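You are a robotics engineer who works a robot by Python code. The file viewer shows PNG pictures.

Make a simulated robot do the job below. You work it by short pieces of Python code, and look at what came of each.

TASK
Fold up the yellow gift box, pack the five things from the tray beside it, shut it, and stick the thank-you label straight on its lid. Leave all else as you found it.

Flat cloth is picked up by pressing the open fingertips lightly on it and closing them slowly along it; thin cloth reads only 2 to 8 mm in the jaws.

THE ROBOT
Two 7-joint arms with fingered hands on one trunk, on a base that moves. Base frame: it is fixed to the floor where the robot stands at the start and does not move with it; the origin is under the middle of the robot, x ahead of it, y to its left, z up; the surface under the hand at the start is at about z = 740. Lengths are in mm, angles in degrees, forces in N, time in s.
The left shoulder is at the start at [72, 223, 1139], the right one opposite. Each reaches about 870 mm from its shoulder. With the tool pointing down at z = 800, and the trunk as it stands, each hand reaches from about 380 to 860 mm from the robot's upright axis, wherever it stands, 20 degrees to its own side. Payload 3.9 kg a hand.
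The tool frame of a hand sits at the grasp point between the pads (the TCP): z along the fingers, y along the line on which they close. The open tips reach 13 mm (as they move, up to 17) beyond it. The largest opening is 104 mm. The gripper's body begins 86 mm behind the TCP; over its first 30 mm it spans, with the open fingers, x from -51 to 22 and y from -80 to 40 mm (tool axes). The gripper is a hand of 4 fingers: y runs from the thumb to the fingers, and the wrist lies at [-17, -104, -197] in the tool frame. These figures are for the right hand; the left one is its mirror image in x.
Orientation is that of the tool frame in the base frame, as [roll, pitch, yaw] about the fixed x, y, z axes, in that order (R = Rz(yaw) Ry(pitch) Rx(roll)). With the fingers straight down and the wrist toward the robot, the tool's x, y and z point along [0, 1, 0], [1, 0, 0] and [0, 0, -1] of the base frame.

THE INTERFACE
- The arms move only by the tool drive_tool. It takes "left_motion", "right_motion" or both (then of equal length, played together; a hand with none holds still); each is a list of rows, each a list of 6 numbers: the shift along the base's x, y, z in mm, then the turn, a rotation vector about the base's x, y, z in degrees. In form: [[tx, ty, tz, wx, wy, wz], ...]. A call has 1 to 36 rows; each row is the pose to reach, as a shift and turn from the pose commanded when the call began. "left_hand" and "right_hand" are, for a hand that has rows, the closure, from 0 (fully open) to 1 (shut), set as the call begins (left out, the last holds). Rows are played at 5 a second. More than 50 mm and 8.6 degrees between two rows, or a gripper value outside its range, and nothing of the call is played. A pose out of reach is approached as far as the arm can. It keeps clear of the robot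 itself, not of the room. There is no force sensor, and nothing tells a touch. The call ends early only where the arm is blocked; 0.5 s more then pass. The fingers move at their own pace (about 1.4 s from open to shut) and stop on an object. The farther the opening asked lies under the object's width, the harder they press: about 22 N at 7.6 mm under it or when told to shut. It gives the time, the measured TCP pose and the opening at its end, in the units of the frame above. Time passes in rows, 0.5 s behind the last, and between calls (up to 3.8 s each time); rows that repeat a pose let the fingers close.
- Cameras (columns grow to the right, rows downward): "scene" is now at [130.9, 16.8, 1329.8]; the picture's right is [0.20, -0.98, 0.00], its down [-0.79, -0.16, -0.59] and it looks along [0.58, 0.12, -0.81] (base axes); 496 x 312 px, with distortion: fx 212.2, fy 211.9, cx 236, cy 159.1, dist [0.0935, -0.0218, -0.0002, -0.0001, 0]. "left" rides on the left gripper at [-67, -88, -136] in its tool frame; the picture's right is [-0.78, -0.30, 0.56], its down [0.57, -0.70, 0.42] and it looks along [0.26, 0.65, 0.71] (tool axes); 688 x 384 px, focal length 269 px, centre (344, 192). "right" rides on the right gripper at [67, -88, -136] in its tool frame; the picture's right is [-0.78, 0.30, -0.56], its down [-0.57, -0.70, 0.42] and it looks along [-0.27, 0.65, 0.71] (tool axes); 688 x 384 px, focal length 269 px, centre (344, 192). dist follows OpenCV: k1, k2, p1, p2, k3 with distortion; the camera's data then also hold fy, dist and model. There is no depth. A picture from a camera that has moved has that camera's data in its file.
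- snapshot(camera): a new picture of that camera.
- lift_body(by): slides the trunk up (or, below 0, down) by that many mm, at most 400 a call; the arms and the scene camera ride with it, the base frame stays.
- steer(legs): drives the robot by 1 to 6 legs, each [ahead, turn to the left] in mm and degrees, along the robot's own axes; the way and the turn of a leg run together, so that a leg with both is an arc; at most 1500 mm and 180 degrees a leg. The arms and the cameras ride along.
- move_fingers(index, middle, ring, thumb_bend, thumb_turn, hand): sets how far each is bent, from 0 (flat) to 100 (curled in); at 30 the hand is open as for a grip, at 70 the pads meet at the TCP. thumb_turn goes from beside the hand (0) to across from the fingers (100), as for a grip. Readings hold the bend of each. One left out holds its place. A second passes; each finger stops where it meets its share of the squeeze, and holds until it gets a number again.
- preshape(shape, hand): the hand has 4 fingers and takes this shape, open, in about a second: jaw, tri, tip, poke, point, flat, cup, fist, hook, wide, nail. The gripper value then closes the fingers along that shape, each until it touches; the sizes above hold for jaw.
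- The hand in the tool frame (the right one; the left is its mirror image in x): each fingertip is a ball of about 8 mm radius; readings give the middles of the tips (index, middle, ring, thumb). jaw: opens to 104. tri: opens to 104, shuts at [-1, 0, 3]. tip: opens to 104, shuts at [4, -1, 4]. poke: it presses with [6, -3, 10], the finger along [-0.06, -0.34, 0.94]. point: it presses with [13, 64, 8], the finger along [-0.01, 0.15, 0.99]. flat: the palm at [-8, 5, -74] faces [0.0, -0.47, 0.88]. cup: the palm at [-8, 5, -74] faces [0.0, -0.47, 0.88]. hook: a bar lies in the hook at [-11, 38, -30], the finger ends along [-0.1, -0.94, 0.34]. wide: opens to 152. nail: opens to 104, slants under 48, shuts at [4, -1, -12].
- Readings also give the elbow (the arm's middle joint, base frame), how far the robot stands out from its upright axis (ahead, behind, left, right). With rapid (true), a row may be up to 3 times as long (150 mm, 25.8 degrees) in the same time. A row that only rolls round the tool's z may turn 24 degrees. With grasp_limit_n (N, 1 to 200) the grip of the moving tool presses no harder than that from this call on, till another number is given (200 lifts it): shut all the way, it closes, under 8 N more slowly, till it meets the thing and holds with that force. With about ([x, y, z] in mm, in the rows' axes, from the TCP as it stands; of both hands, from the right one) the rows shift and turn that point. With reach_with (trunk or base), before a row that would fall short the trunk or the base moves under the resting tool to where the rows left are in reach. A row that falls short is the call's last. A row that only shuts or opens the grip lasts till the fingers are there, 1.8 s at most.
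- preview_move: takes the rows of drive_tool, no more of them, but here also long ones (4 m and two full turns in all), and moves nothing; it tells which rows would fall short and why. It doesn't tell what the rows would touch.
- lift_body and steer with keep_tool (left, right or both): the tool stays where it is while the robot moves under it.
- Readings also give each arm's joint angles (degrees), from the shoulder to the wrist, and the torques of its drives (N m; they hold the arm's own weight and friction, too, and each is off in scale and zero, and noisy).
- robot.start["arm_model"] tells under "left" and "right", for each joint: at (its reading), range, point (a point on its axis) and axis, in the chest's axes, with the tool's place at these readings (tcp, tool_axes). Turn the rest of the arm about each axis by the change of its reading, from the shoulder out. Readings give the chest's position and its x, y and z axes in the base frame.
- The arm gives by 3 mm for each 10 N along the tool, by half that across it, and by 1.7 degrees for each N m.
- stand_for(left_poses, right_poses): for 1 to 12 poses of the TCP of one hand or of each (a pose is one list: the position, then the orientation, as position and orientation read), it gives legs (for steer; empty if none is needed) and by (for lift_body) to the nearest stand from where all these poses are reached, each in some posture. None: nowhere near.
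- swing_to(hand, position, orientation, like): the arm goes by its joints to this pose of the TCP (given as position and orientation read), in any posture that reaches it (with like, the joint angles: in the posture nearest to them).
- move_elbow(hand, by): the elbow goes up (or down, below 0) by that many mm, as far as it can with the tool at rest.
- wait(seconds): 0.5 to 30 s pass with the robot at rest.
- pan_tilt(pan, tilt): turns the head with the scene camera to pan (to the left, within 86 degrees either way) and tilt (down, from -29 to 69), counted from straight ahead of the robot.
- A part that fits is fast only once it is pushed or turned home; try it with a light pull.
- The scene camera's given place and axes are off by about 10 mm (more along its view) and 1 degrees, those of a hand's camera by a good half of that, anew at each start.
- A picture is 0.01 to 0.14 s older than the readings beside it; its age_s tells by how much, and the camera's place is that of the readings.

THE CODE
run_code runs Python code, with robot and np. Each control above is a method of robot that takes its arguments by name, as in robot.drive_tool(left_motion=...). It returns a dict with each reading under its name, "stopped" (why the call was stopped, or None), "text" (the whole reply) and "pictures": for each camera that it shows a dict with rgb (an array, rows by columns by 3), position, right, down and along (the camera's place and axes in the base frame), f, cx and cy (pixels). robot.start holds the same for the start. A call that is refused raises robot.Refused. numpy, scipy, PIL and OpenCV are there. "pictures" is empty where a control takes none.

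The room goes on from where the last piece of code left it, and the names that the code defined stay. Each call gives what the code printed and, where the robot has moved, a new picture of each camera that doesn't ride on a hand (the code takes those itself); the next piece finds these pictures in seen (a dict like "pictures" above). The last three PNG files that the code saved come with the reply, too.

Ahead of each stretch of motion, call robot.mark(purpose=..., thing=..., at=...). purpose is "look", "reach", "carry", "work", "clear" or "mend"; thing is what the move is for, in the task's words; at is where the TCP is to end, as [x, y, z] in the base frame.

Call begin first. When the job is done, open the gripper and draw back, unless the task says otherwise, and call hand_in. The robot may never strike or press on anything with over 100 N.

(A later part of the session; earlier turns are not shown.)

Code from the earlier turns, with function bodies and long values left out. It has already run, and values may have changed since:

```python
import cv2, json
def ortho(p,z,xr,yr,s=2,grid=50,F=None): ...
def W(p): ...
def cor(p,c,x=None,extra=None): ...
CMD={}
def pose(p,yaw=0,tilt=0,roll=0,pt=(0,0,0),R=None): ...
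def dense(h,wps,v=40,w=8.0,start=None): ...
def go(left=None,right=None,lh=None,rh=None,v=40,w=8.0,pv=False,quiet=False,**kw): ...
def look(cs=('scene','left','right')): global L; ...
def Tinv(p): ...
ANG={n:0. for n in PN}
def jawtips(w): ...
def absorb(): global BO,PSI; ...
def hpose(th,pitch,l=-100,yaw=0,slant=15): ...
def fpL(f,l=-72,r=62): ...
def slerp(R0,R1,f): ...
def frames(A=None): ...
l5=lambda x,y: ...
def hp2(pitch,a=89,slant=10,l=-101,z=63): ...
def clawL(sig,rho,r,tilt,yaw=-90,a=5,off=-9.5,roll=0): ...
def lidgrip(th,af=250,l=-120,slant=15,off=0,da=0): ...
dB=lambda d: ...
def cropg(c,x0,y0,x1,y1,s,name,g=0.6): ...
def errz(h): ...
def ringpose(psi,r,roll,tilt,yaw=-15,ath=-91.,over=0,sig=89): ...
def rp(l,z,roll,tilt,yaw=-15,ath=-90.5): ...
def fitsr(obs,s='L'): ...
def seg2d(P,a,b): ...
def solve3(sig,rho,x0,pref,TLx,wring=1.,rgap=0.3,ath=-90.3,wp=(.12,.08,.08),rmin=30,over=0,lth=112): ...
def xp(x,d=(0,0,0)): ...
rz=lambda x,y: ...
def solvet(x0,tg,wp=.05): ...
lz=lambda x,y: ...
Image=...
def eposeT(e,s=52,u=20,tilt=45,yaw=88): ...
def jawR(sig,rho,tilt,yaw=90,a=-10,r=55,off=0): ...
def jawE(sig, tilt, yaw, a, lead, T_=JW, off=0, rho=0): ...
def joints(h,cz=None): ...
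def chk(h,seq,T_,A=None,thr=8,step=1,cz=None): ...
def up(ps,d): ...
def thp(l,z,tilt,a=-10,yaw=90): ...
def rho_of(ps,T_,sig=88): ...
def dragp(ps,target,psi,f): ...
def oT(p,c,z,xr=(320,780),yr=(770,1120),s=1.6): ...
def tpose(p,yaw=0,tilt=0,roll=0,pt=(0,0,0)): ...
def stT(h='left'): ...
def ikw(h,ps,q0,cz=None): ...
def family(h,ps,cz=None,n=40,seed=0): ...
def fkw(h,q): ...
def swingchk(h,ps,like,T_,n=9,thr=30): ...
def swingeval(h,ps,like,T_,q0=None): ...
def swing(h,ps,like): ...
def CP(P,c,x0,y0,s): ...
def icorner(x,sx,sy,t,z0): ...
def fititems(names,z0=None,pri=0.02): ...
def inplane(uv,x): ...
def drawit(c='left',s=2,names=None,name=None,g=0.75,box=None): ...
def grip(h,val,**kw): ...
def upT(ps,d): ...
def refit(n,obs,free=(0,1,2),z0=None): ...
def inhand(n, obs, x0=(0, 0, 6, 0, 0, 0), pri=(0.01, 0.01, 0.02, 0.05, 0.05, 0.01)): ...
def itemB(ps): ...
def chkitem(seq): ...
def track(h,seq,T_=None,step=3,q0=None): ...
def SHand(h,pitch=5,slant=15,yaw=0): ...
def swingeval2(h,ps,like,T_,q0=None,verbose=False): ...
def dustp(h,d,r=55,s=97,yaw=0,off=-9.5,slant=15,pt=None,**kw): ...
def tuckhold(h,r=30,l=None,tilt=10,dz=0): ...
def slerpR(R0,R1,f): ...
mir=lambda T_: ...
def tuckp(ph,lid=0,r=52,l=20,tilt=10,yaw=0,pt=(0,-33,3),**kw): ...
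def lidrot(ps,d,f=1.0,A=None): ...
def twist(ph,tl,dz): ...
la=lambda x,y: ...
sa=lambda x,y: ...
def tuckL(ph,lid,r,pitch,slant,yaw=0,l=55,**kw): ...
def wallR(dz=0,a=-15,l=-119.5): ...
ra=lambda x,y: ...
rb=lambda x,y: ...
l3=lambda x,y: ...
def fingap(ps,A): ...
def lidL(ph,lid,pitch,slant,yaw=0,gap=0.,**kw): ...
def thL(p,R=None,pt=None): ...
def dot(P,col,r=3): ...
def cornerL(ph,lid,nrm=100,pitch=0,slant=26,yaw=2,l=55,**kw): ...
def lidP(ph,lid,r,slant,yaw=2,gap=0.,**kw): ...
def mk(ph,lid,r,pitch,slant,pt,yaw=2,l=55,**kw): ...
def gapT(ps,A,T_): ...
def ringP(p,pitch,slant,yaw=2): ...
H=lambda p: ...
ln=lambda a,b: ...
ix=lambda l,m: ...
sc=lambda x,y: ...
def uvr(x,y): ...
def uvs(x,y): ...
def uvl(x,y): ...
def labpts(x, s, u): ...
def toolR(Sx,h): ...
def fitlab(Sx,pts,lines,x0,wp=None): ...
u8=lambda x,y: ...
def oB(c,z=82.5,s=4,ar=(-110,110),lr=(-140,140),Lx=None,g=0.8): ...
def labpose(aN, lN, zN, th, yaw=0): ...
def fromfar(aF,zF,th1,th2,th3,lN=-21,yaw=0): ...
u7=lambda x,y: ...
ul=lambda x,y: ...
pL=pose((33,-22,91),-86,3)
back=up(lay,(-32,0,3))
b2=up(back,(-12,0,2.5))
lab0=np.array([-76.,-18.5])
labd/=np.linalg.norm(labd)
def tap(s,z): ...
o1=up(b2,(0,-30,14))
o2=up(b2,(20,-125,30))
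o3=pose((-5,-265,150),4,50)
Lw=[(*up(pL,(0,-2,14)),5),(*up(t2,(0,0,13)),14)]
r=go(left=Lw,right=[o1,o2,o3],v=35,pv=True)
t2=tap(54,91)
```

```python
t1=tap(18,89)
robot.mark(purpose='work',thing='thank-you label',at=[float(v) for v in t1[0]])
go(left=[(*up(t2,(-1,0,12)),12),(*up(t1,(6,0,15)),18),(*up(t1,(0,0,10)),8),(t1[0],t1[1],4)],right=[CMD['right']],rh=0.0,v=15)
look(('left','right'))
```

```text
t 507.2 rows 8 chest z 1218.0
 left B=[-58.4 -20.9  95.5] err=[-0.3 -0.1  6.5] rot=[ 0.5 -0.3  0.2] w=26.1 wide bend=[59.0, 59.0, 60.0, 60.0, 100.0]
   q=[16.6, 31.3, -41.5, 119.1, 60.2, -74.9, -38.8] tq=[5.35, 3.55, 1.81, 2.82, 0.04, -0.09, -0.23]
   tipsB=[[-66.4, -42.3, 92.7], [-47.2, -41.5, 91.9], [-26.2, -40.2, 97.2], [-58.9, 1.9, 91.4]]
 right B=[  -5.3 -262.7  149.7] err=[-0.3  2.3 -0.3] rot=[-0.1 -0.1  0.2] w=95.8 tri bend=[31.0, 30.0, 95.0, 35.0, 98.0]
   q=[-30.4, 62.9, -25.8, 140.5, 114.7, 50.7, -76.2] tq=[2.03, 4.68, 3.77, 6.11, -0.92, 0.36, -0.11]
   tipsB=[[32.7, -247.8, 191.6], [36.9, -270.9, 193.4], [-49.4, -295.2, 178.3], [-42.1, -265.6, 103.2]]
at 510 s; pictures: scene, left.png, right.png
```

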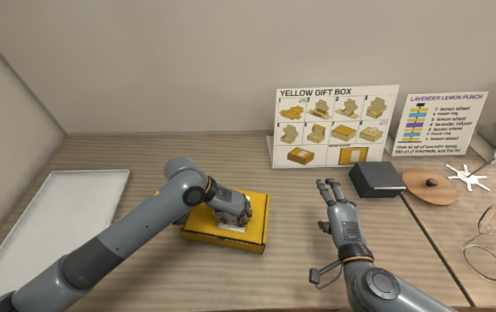

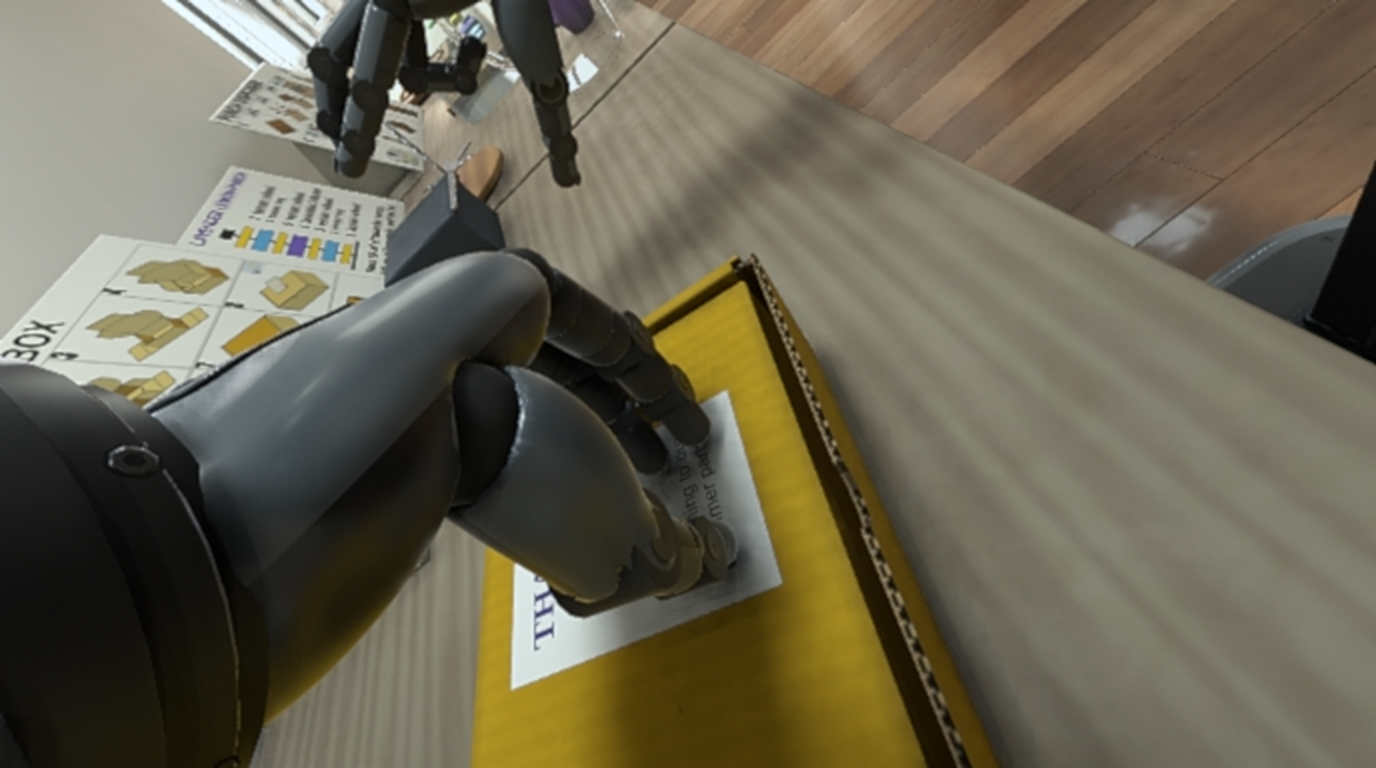

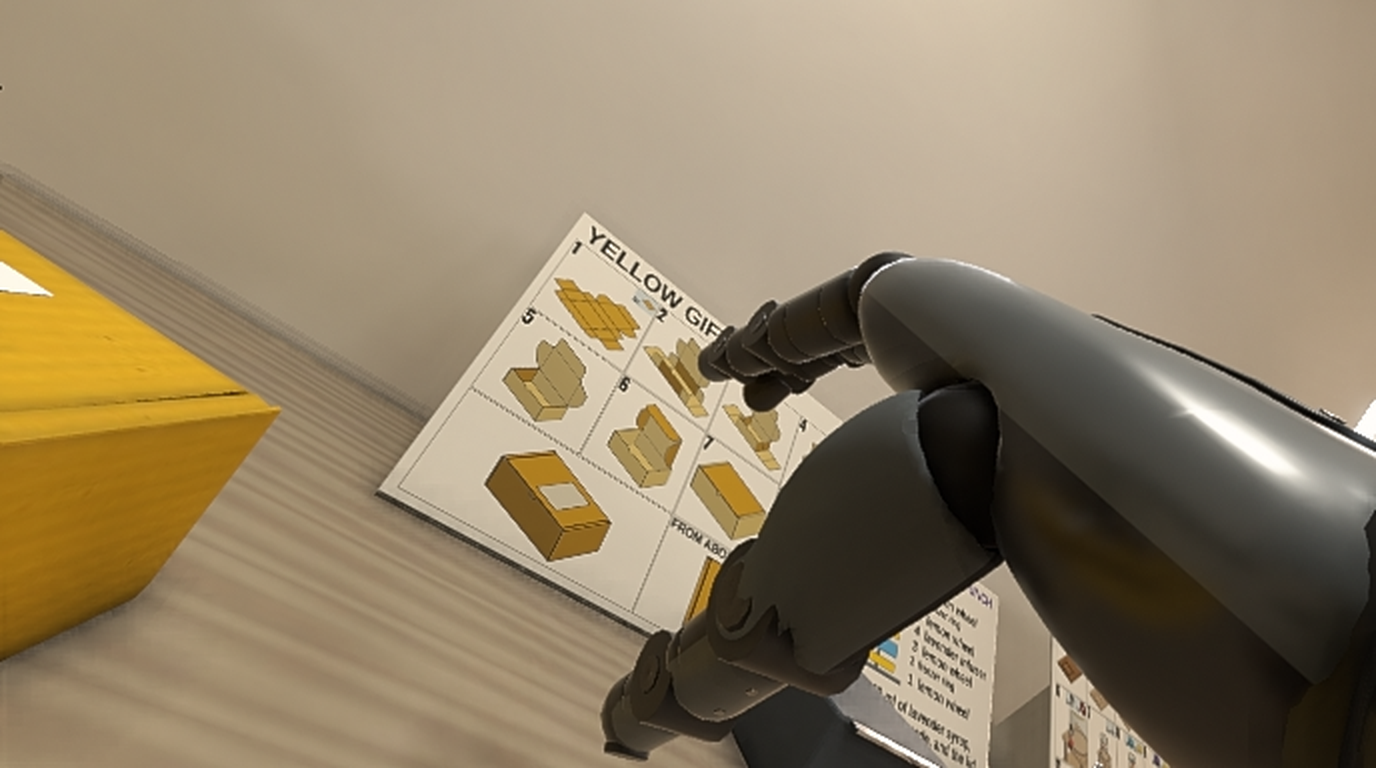

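```python
u1=up(t1,(0,0,30)); u2=pose((-30,70,170),-78,10); endL=pose((10,190,205),-66,20)
r=go(left=[u1,u2,endL],v=40,pv=True)
q=track('left',dense('left',[u1,u2,endL],40,8),jawtips(100),step=2)
if 'every row' in r['text']:
    robot.mark(purpose='clear',thing='gift box',at=[float(v) for v in endL[0]])
    go(left=[(*u1,15)],quiet=True)
    go(left=[u2,endL],lh=0.0,v=36)
    look(('left','scene'))
```

```text
8 rows: every row is in reach
left fingertips at the last pose, as now bent (base frame): [[653.0, 496.0, 947.0], [673.0, 499.0, 947.0], [692.0, 503.0, 951.0], [656.0, 538.0, 934.0]]
0 [476. 414. 119.] [ 18.  32. -40. 121.  63. -77. -37.] e 0 elbow [254. 768. 244.] maxY 827
2 [502. 472. 153.] [ 13.  37. -27. 124.  71. -77. -39.] e 0 elbow [232. 797. 253.] maxY 856
4 [529. 529. 179.] [  9.  40. -14. 123.  80. -77. -42.] e 0 elbow [213. 815. 260.] maxY 874
6 [556. 586. 196.] [  7.  41.  -4. 119.  87. -77. -47.] e 0 elbow [202. 824. 264.] maxY 883
7 [570. 615. 205.] [  6.  41.   1. 115.  90. -78. -49.] e 0 elbow [200. 826. 266.] maxY 886
t 514.7 rows 7 chest z 1218.5
 left B=[ 11.1 189.2 202.6] err=[ 1.1 -0.8 -2.4] rot=[-0.1  0.1  0.1] w=151.8 wide bend=[14.0, 16.0, 13.0, 0.0, 96.0]
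   q=[5.7, 41.4, 0.4, 116.1, 90.2, -76.9, -48.4] tq=[9.22, 8.56, 7.18, 6.04, 0.32, 0.55, -0.08]
   tipsB=[[27.3, 116.1, 244.1], [51.8, 125.9, 243.0], [73.7, 138.8, 246.0], [-23.5, 266.3, 186.8]]
 right B=[  -3.1 -263.2  148.9] err=[ 1.9  1.8 -1.1] rot=[-0.   0.   0.2] w=95.8 tri bend=[31.0, 30.0, 95.0, 35.0, 98.0]
   q=[-30.4, 63.0, -25.8, 140.5, 114.8, 50.6, -76.2] tq=[2.3, 4.01, 3.54, 6.1, -0.85, 0.43, -0.14]
   tipsB=[[35.0, -248.4, 190.8], [39.2, -271.5, 192.5], [-47.2, -295.8, 177.5], [-39.9, -266.0, 102.5]]
at 517 s; pictures: scene, left.png, scene.png
```

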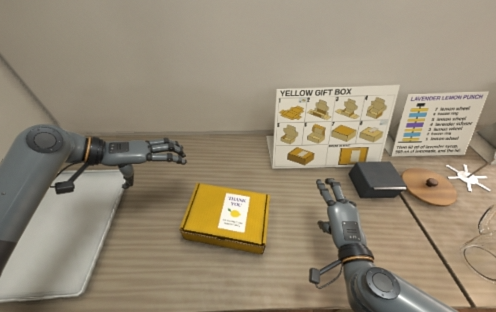

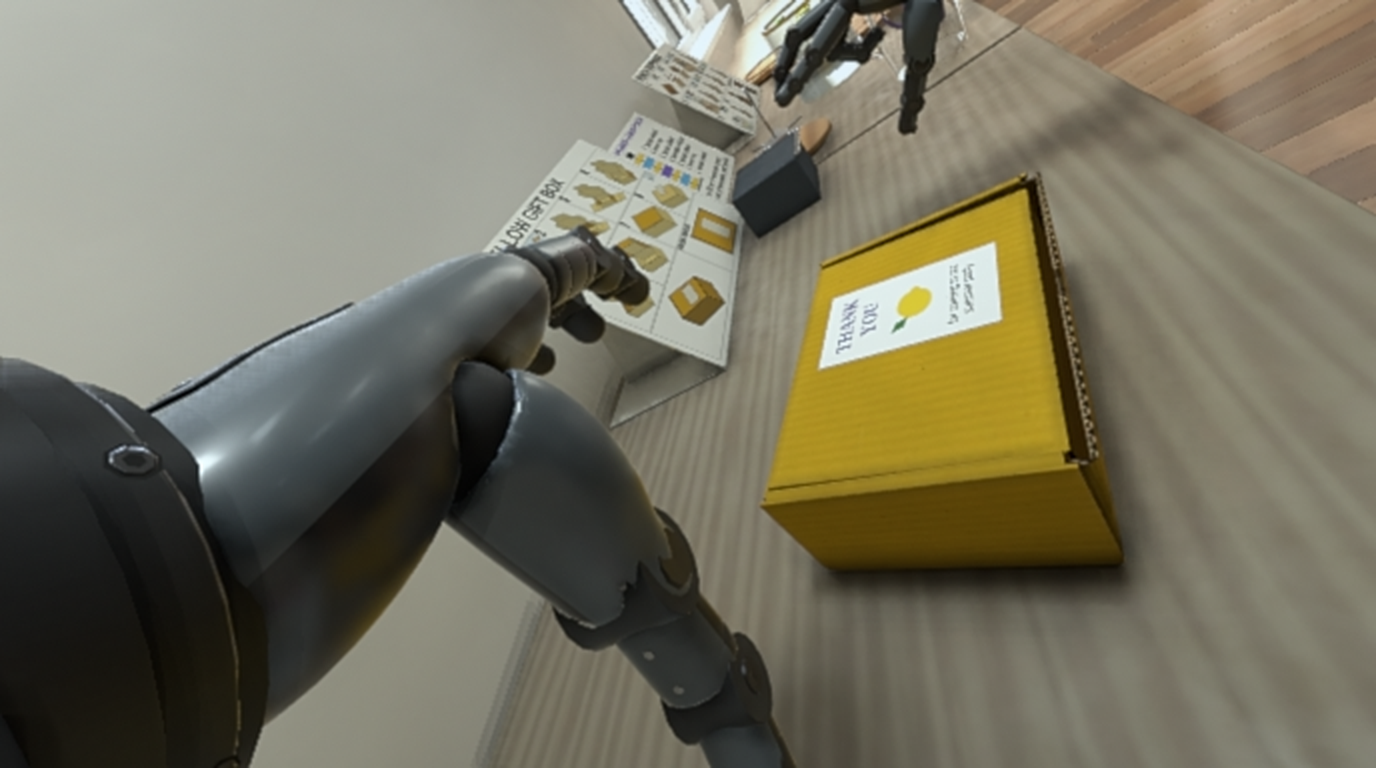

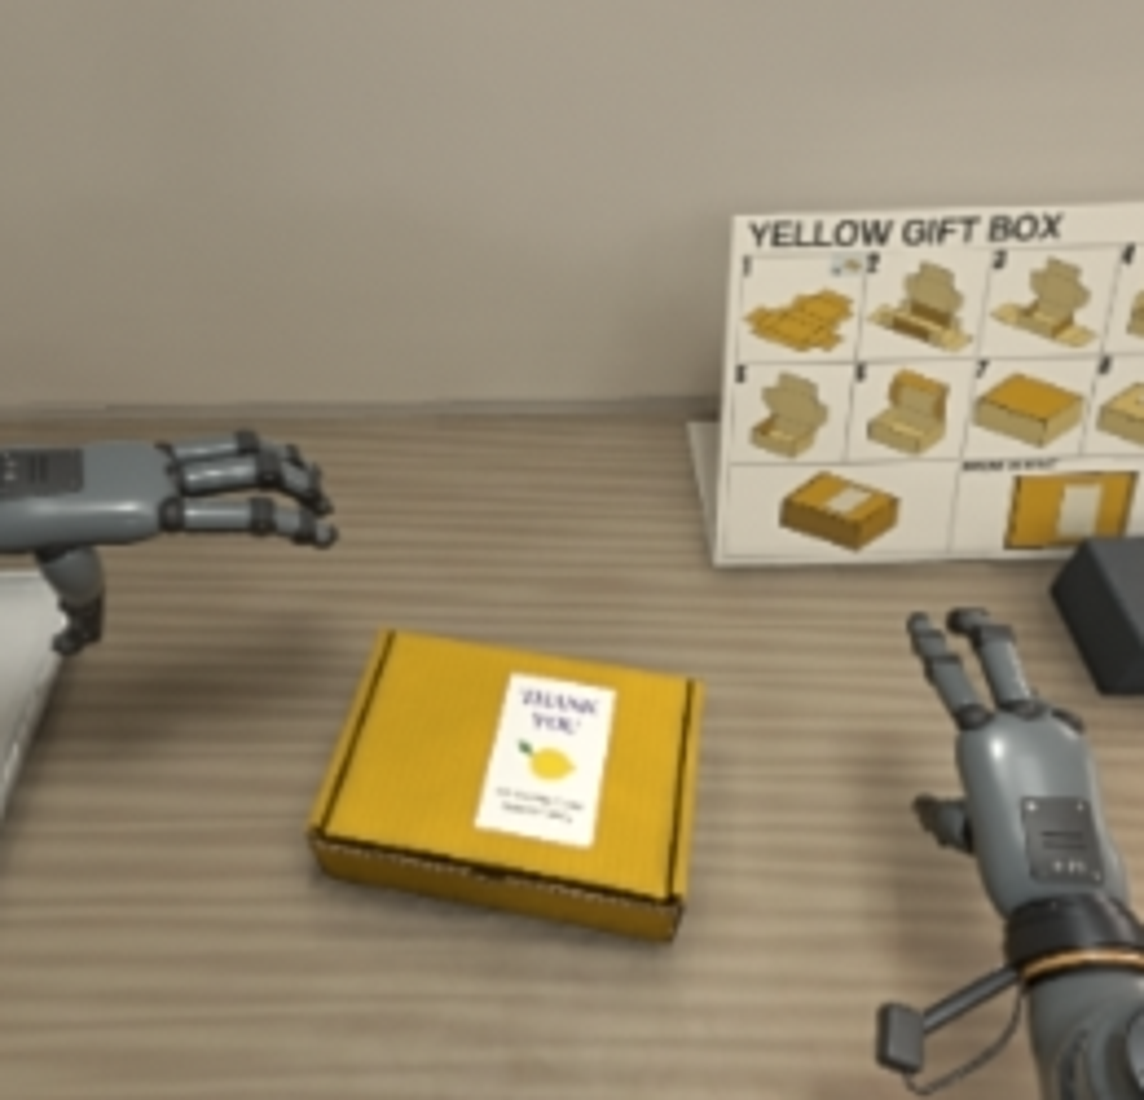

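```python
ANG.update(da=-21.5,dl=-4.,dpsi=-5.3); absorb()
Image.fromarray(oB('left',81)).save('a.png')
im=ortho(cor(L['left'],'left'),81,(-110,110),(-140,140),4,0,F=W)
m=((im[...,2].astype(int)>170)&(im[...,1]>190)).astype(np.uint8)
cs,_=cv2.findContours(m,cv2.RETR_EXTERNAL,cv2.CHAIN_APPROX_NONE); c=max(cs,key=cv2.contourArea); (cx,cy),(w_,h_),an=cv2.minAreaRect(c)
print('label centre a,l',110-cy/4,140-cx/4,'size',w_/4,h_/4,'angle',an)
p0=robot.start['pictures']['scene']
A=ortho(cor(p0,'scene'),739,(250,950),(-650,1150),0.75,100,F=Tinv); Bm=ortho(cor(L['scene'],'scene'),739,(250,950),(-650,1150),0.75,100,F=Tinv)
Image.fromarray(np.vstack([A,Bm])).save('b.png')
```

```text
box T [514.1 426.5 739. ] -12.5
label centre a,l 4.950538635253906 -25.502960205078125 size 78.08722686767578 120.46540069580078 angle 2.2605016231536865
at 517 s; pictures: a.png, b.png
```

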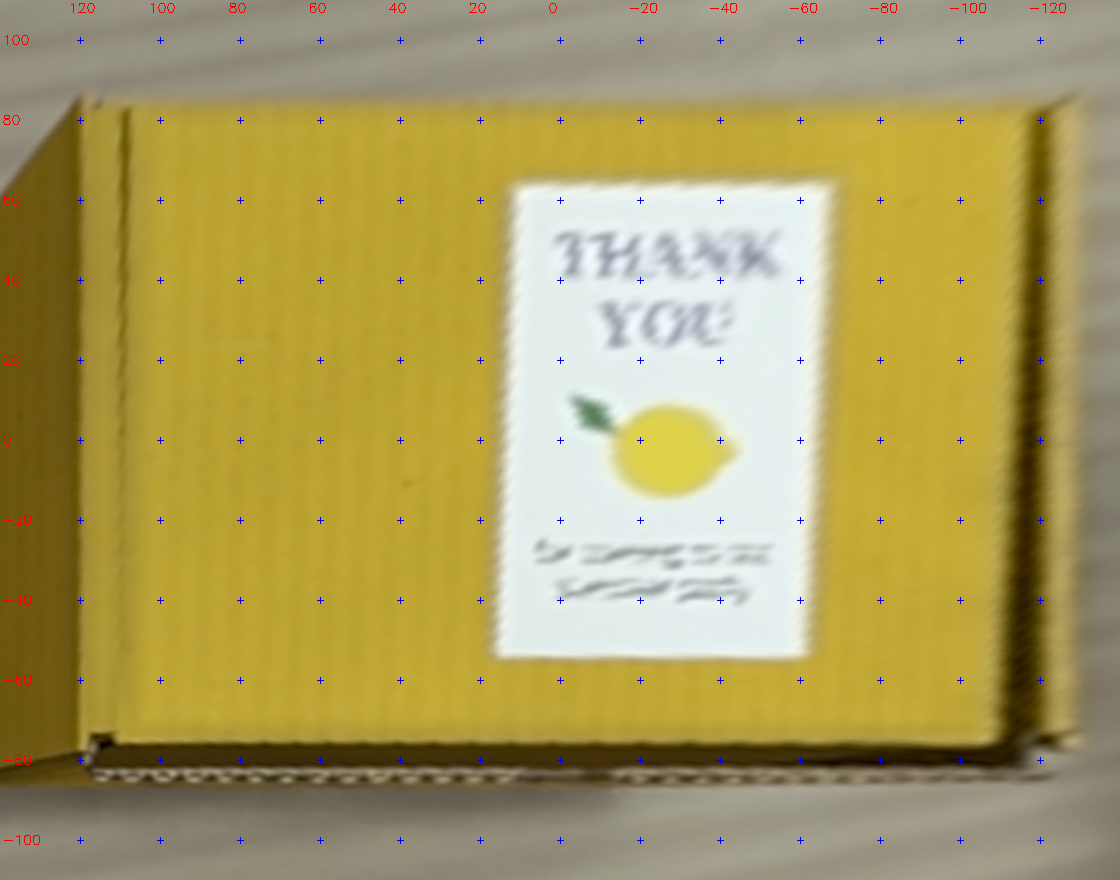

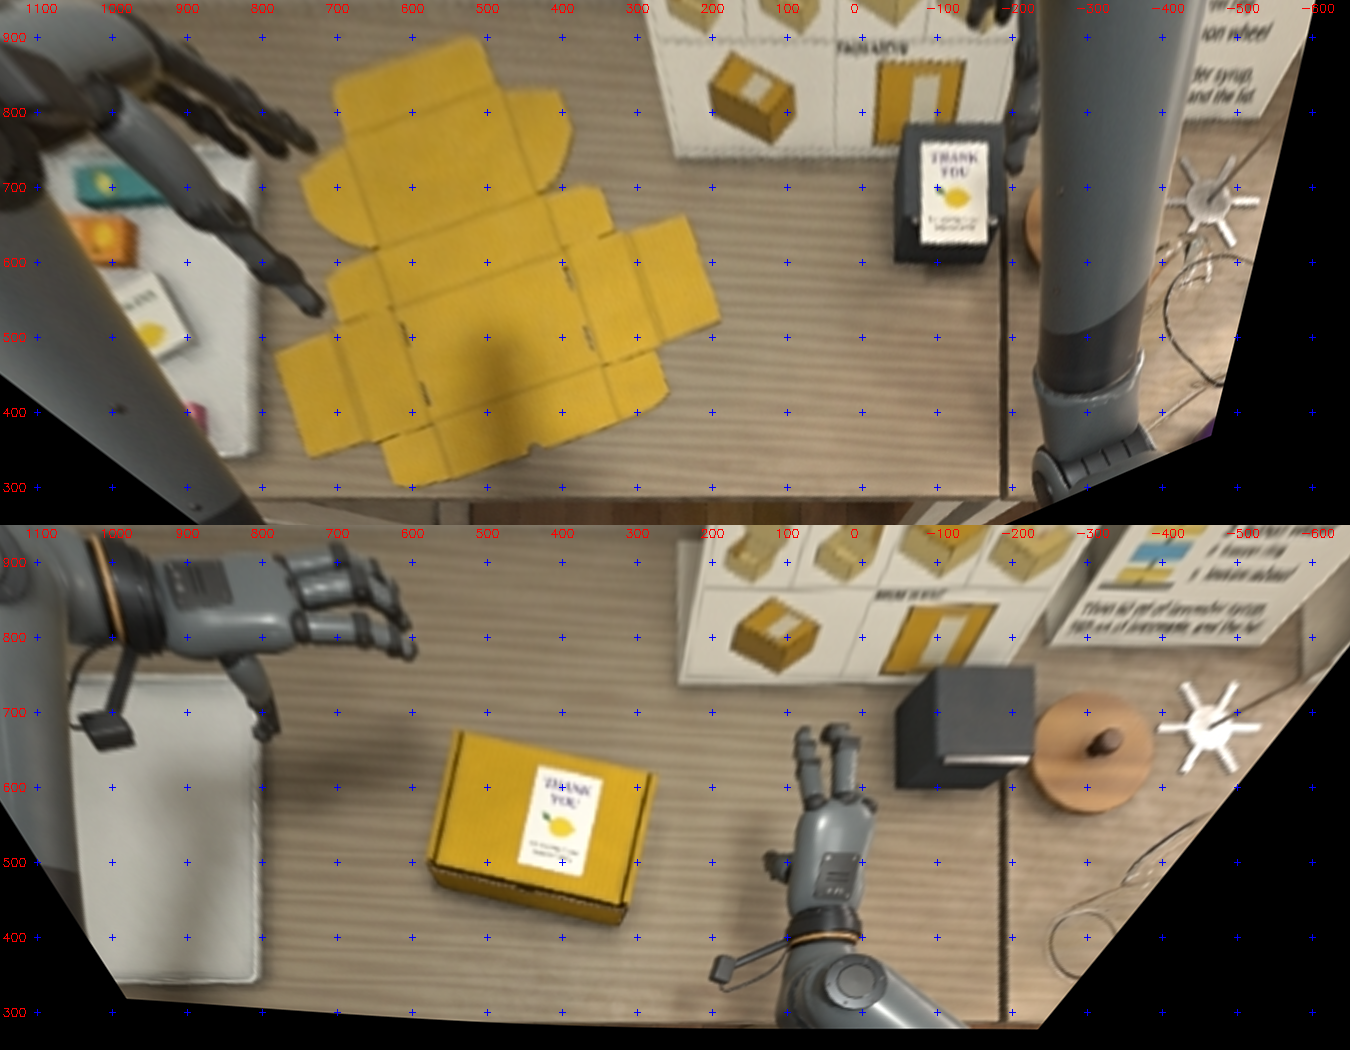

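Request:
hand_in()

```text
Handed in.
```

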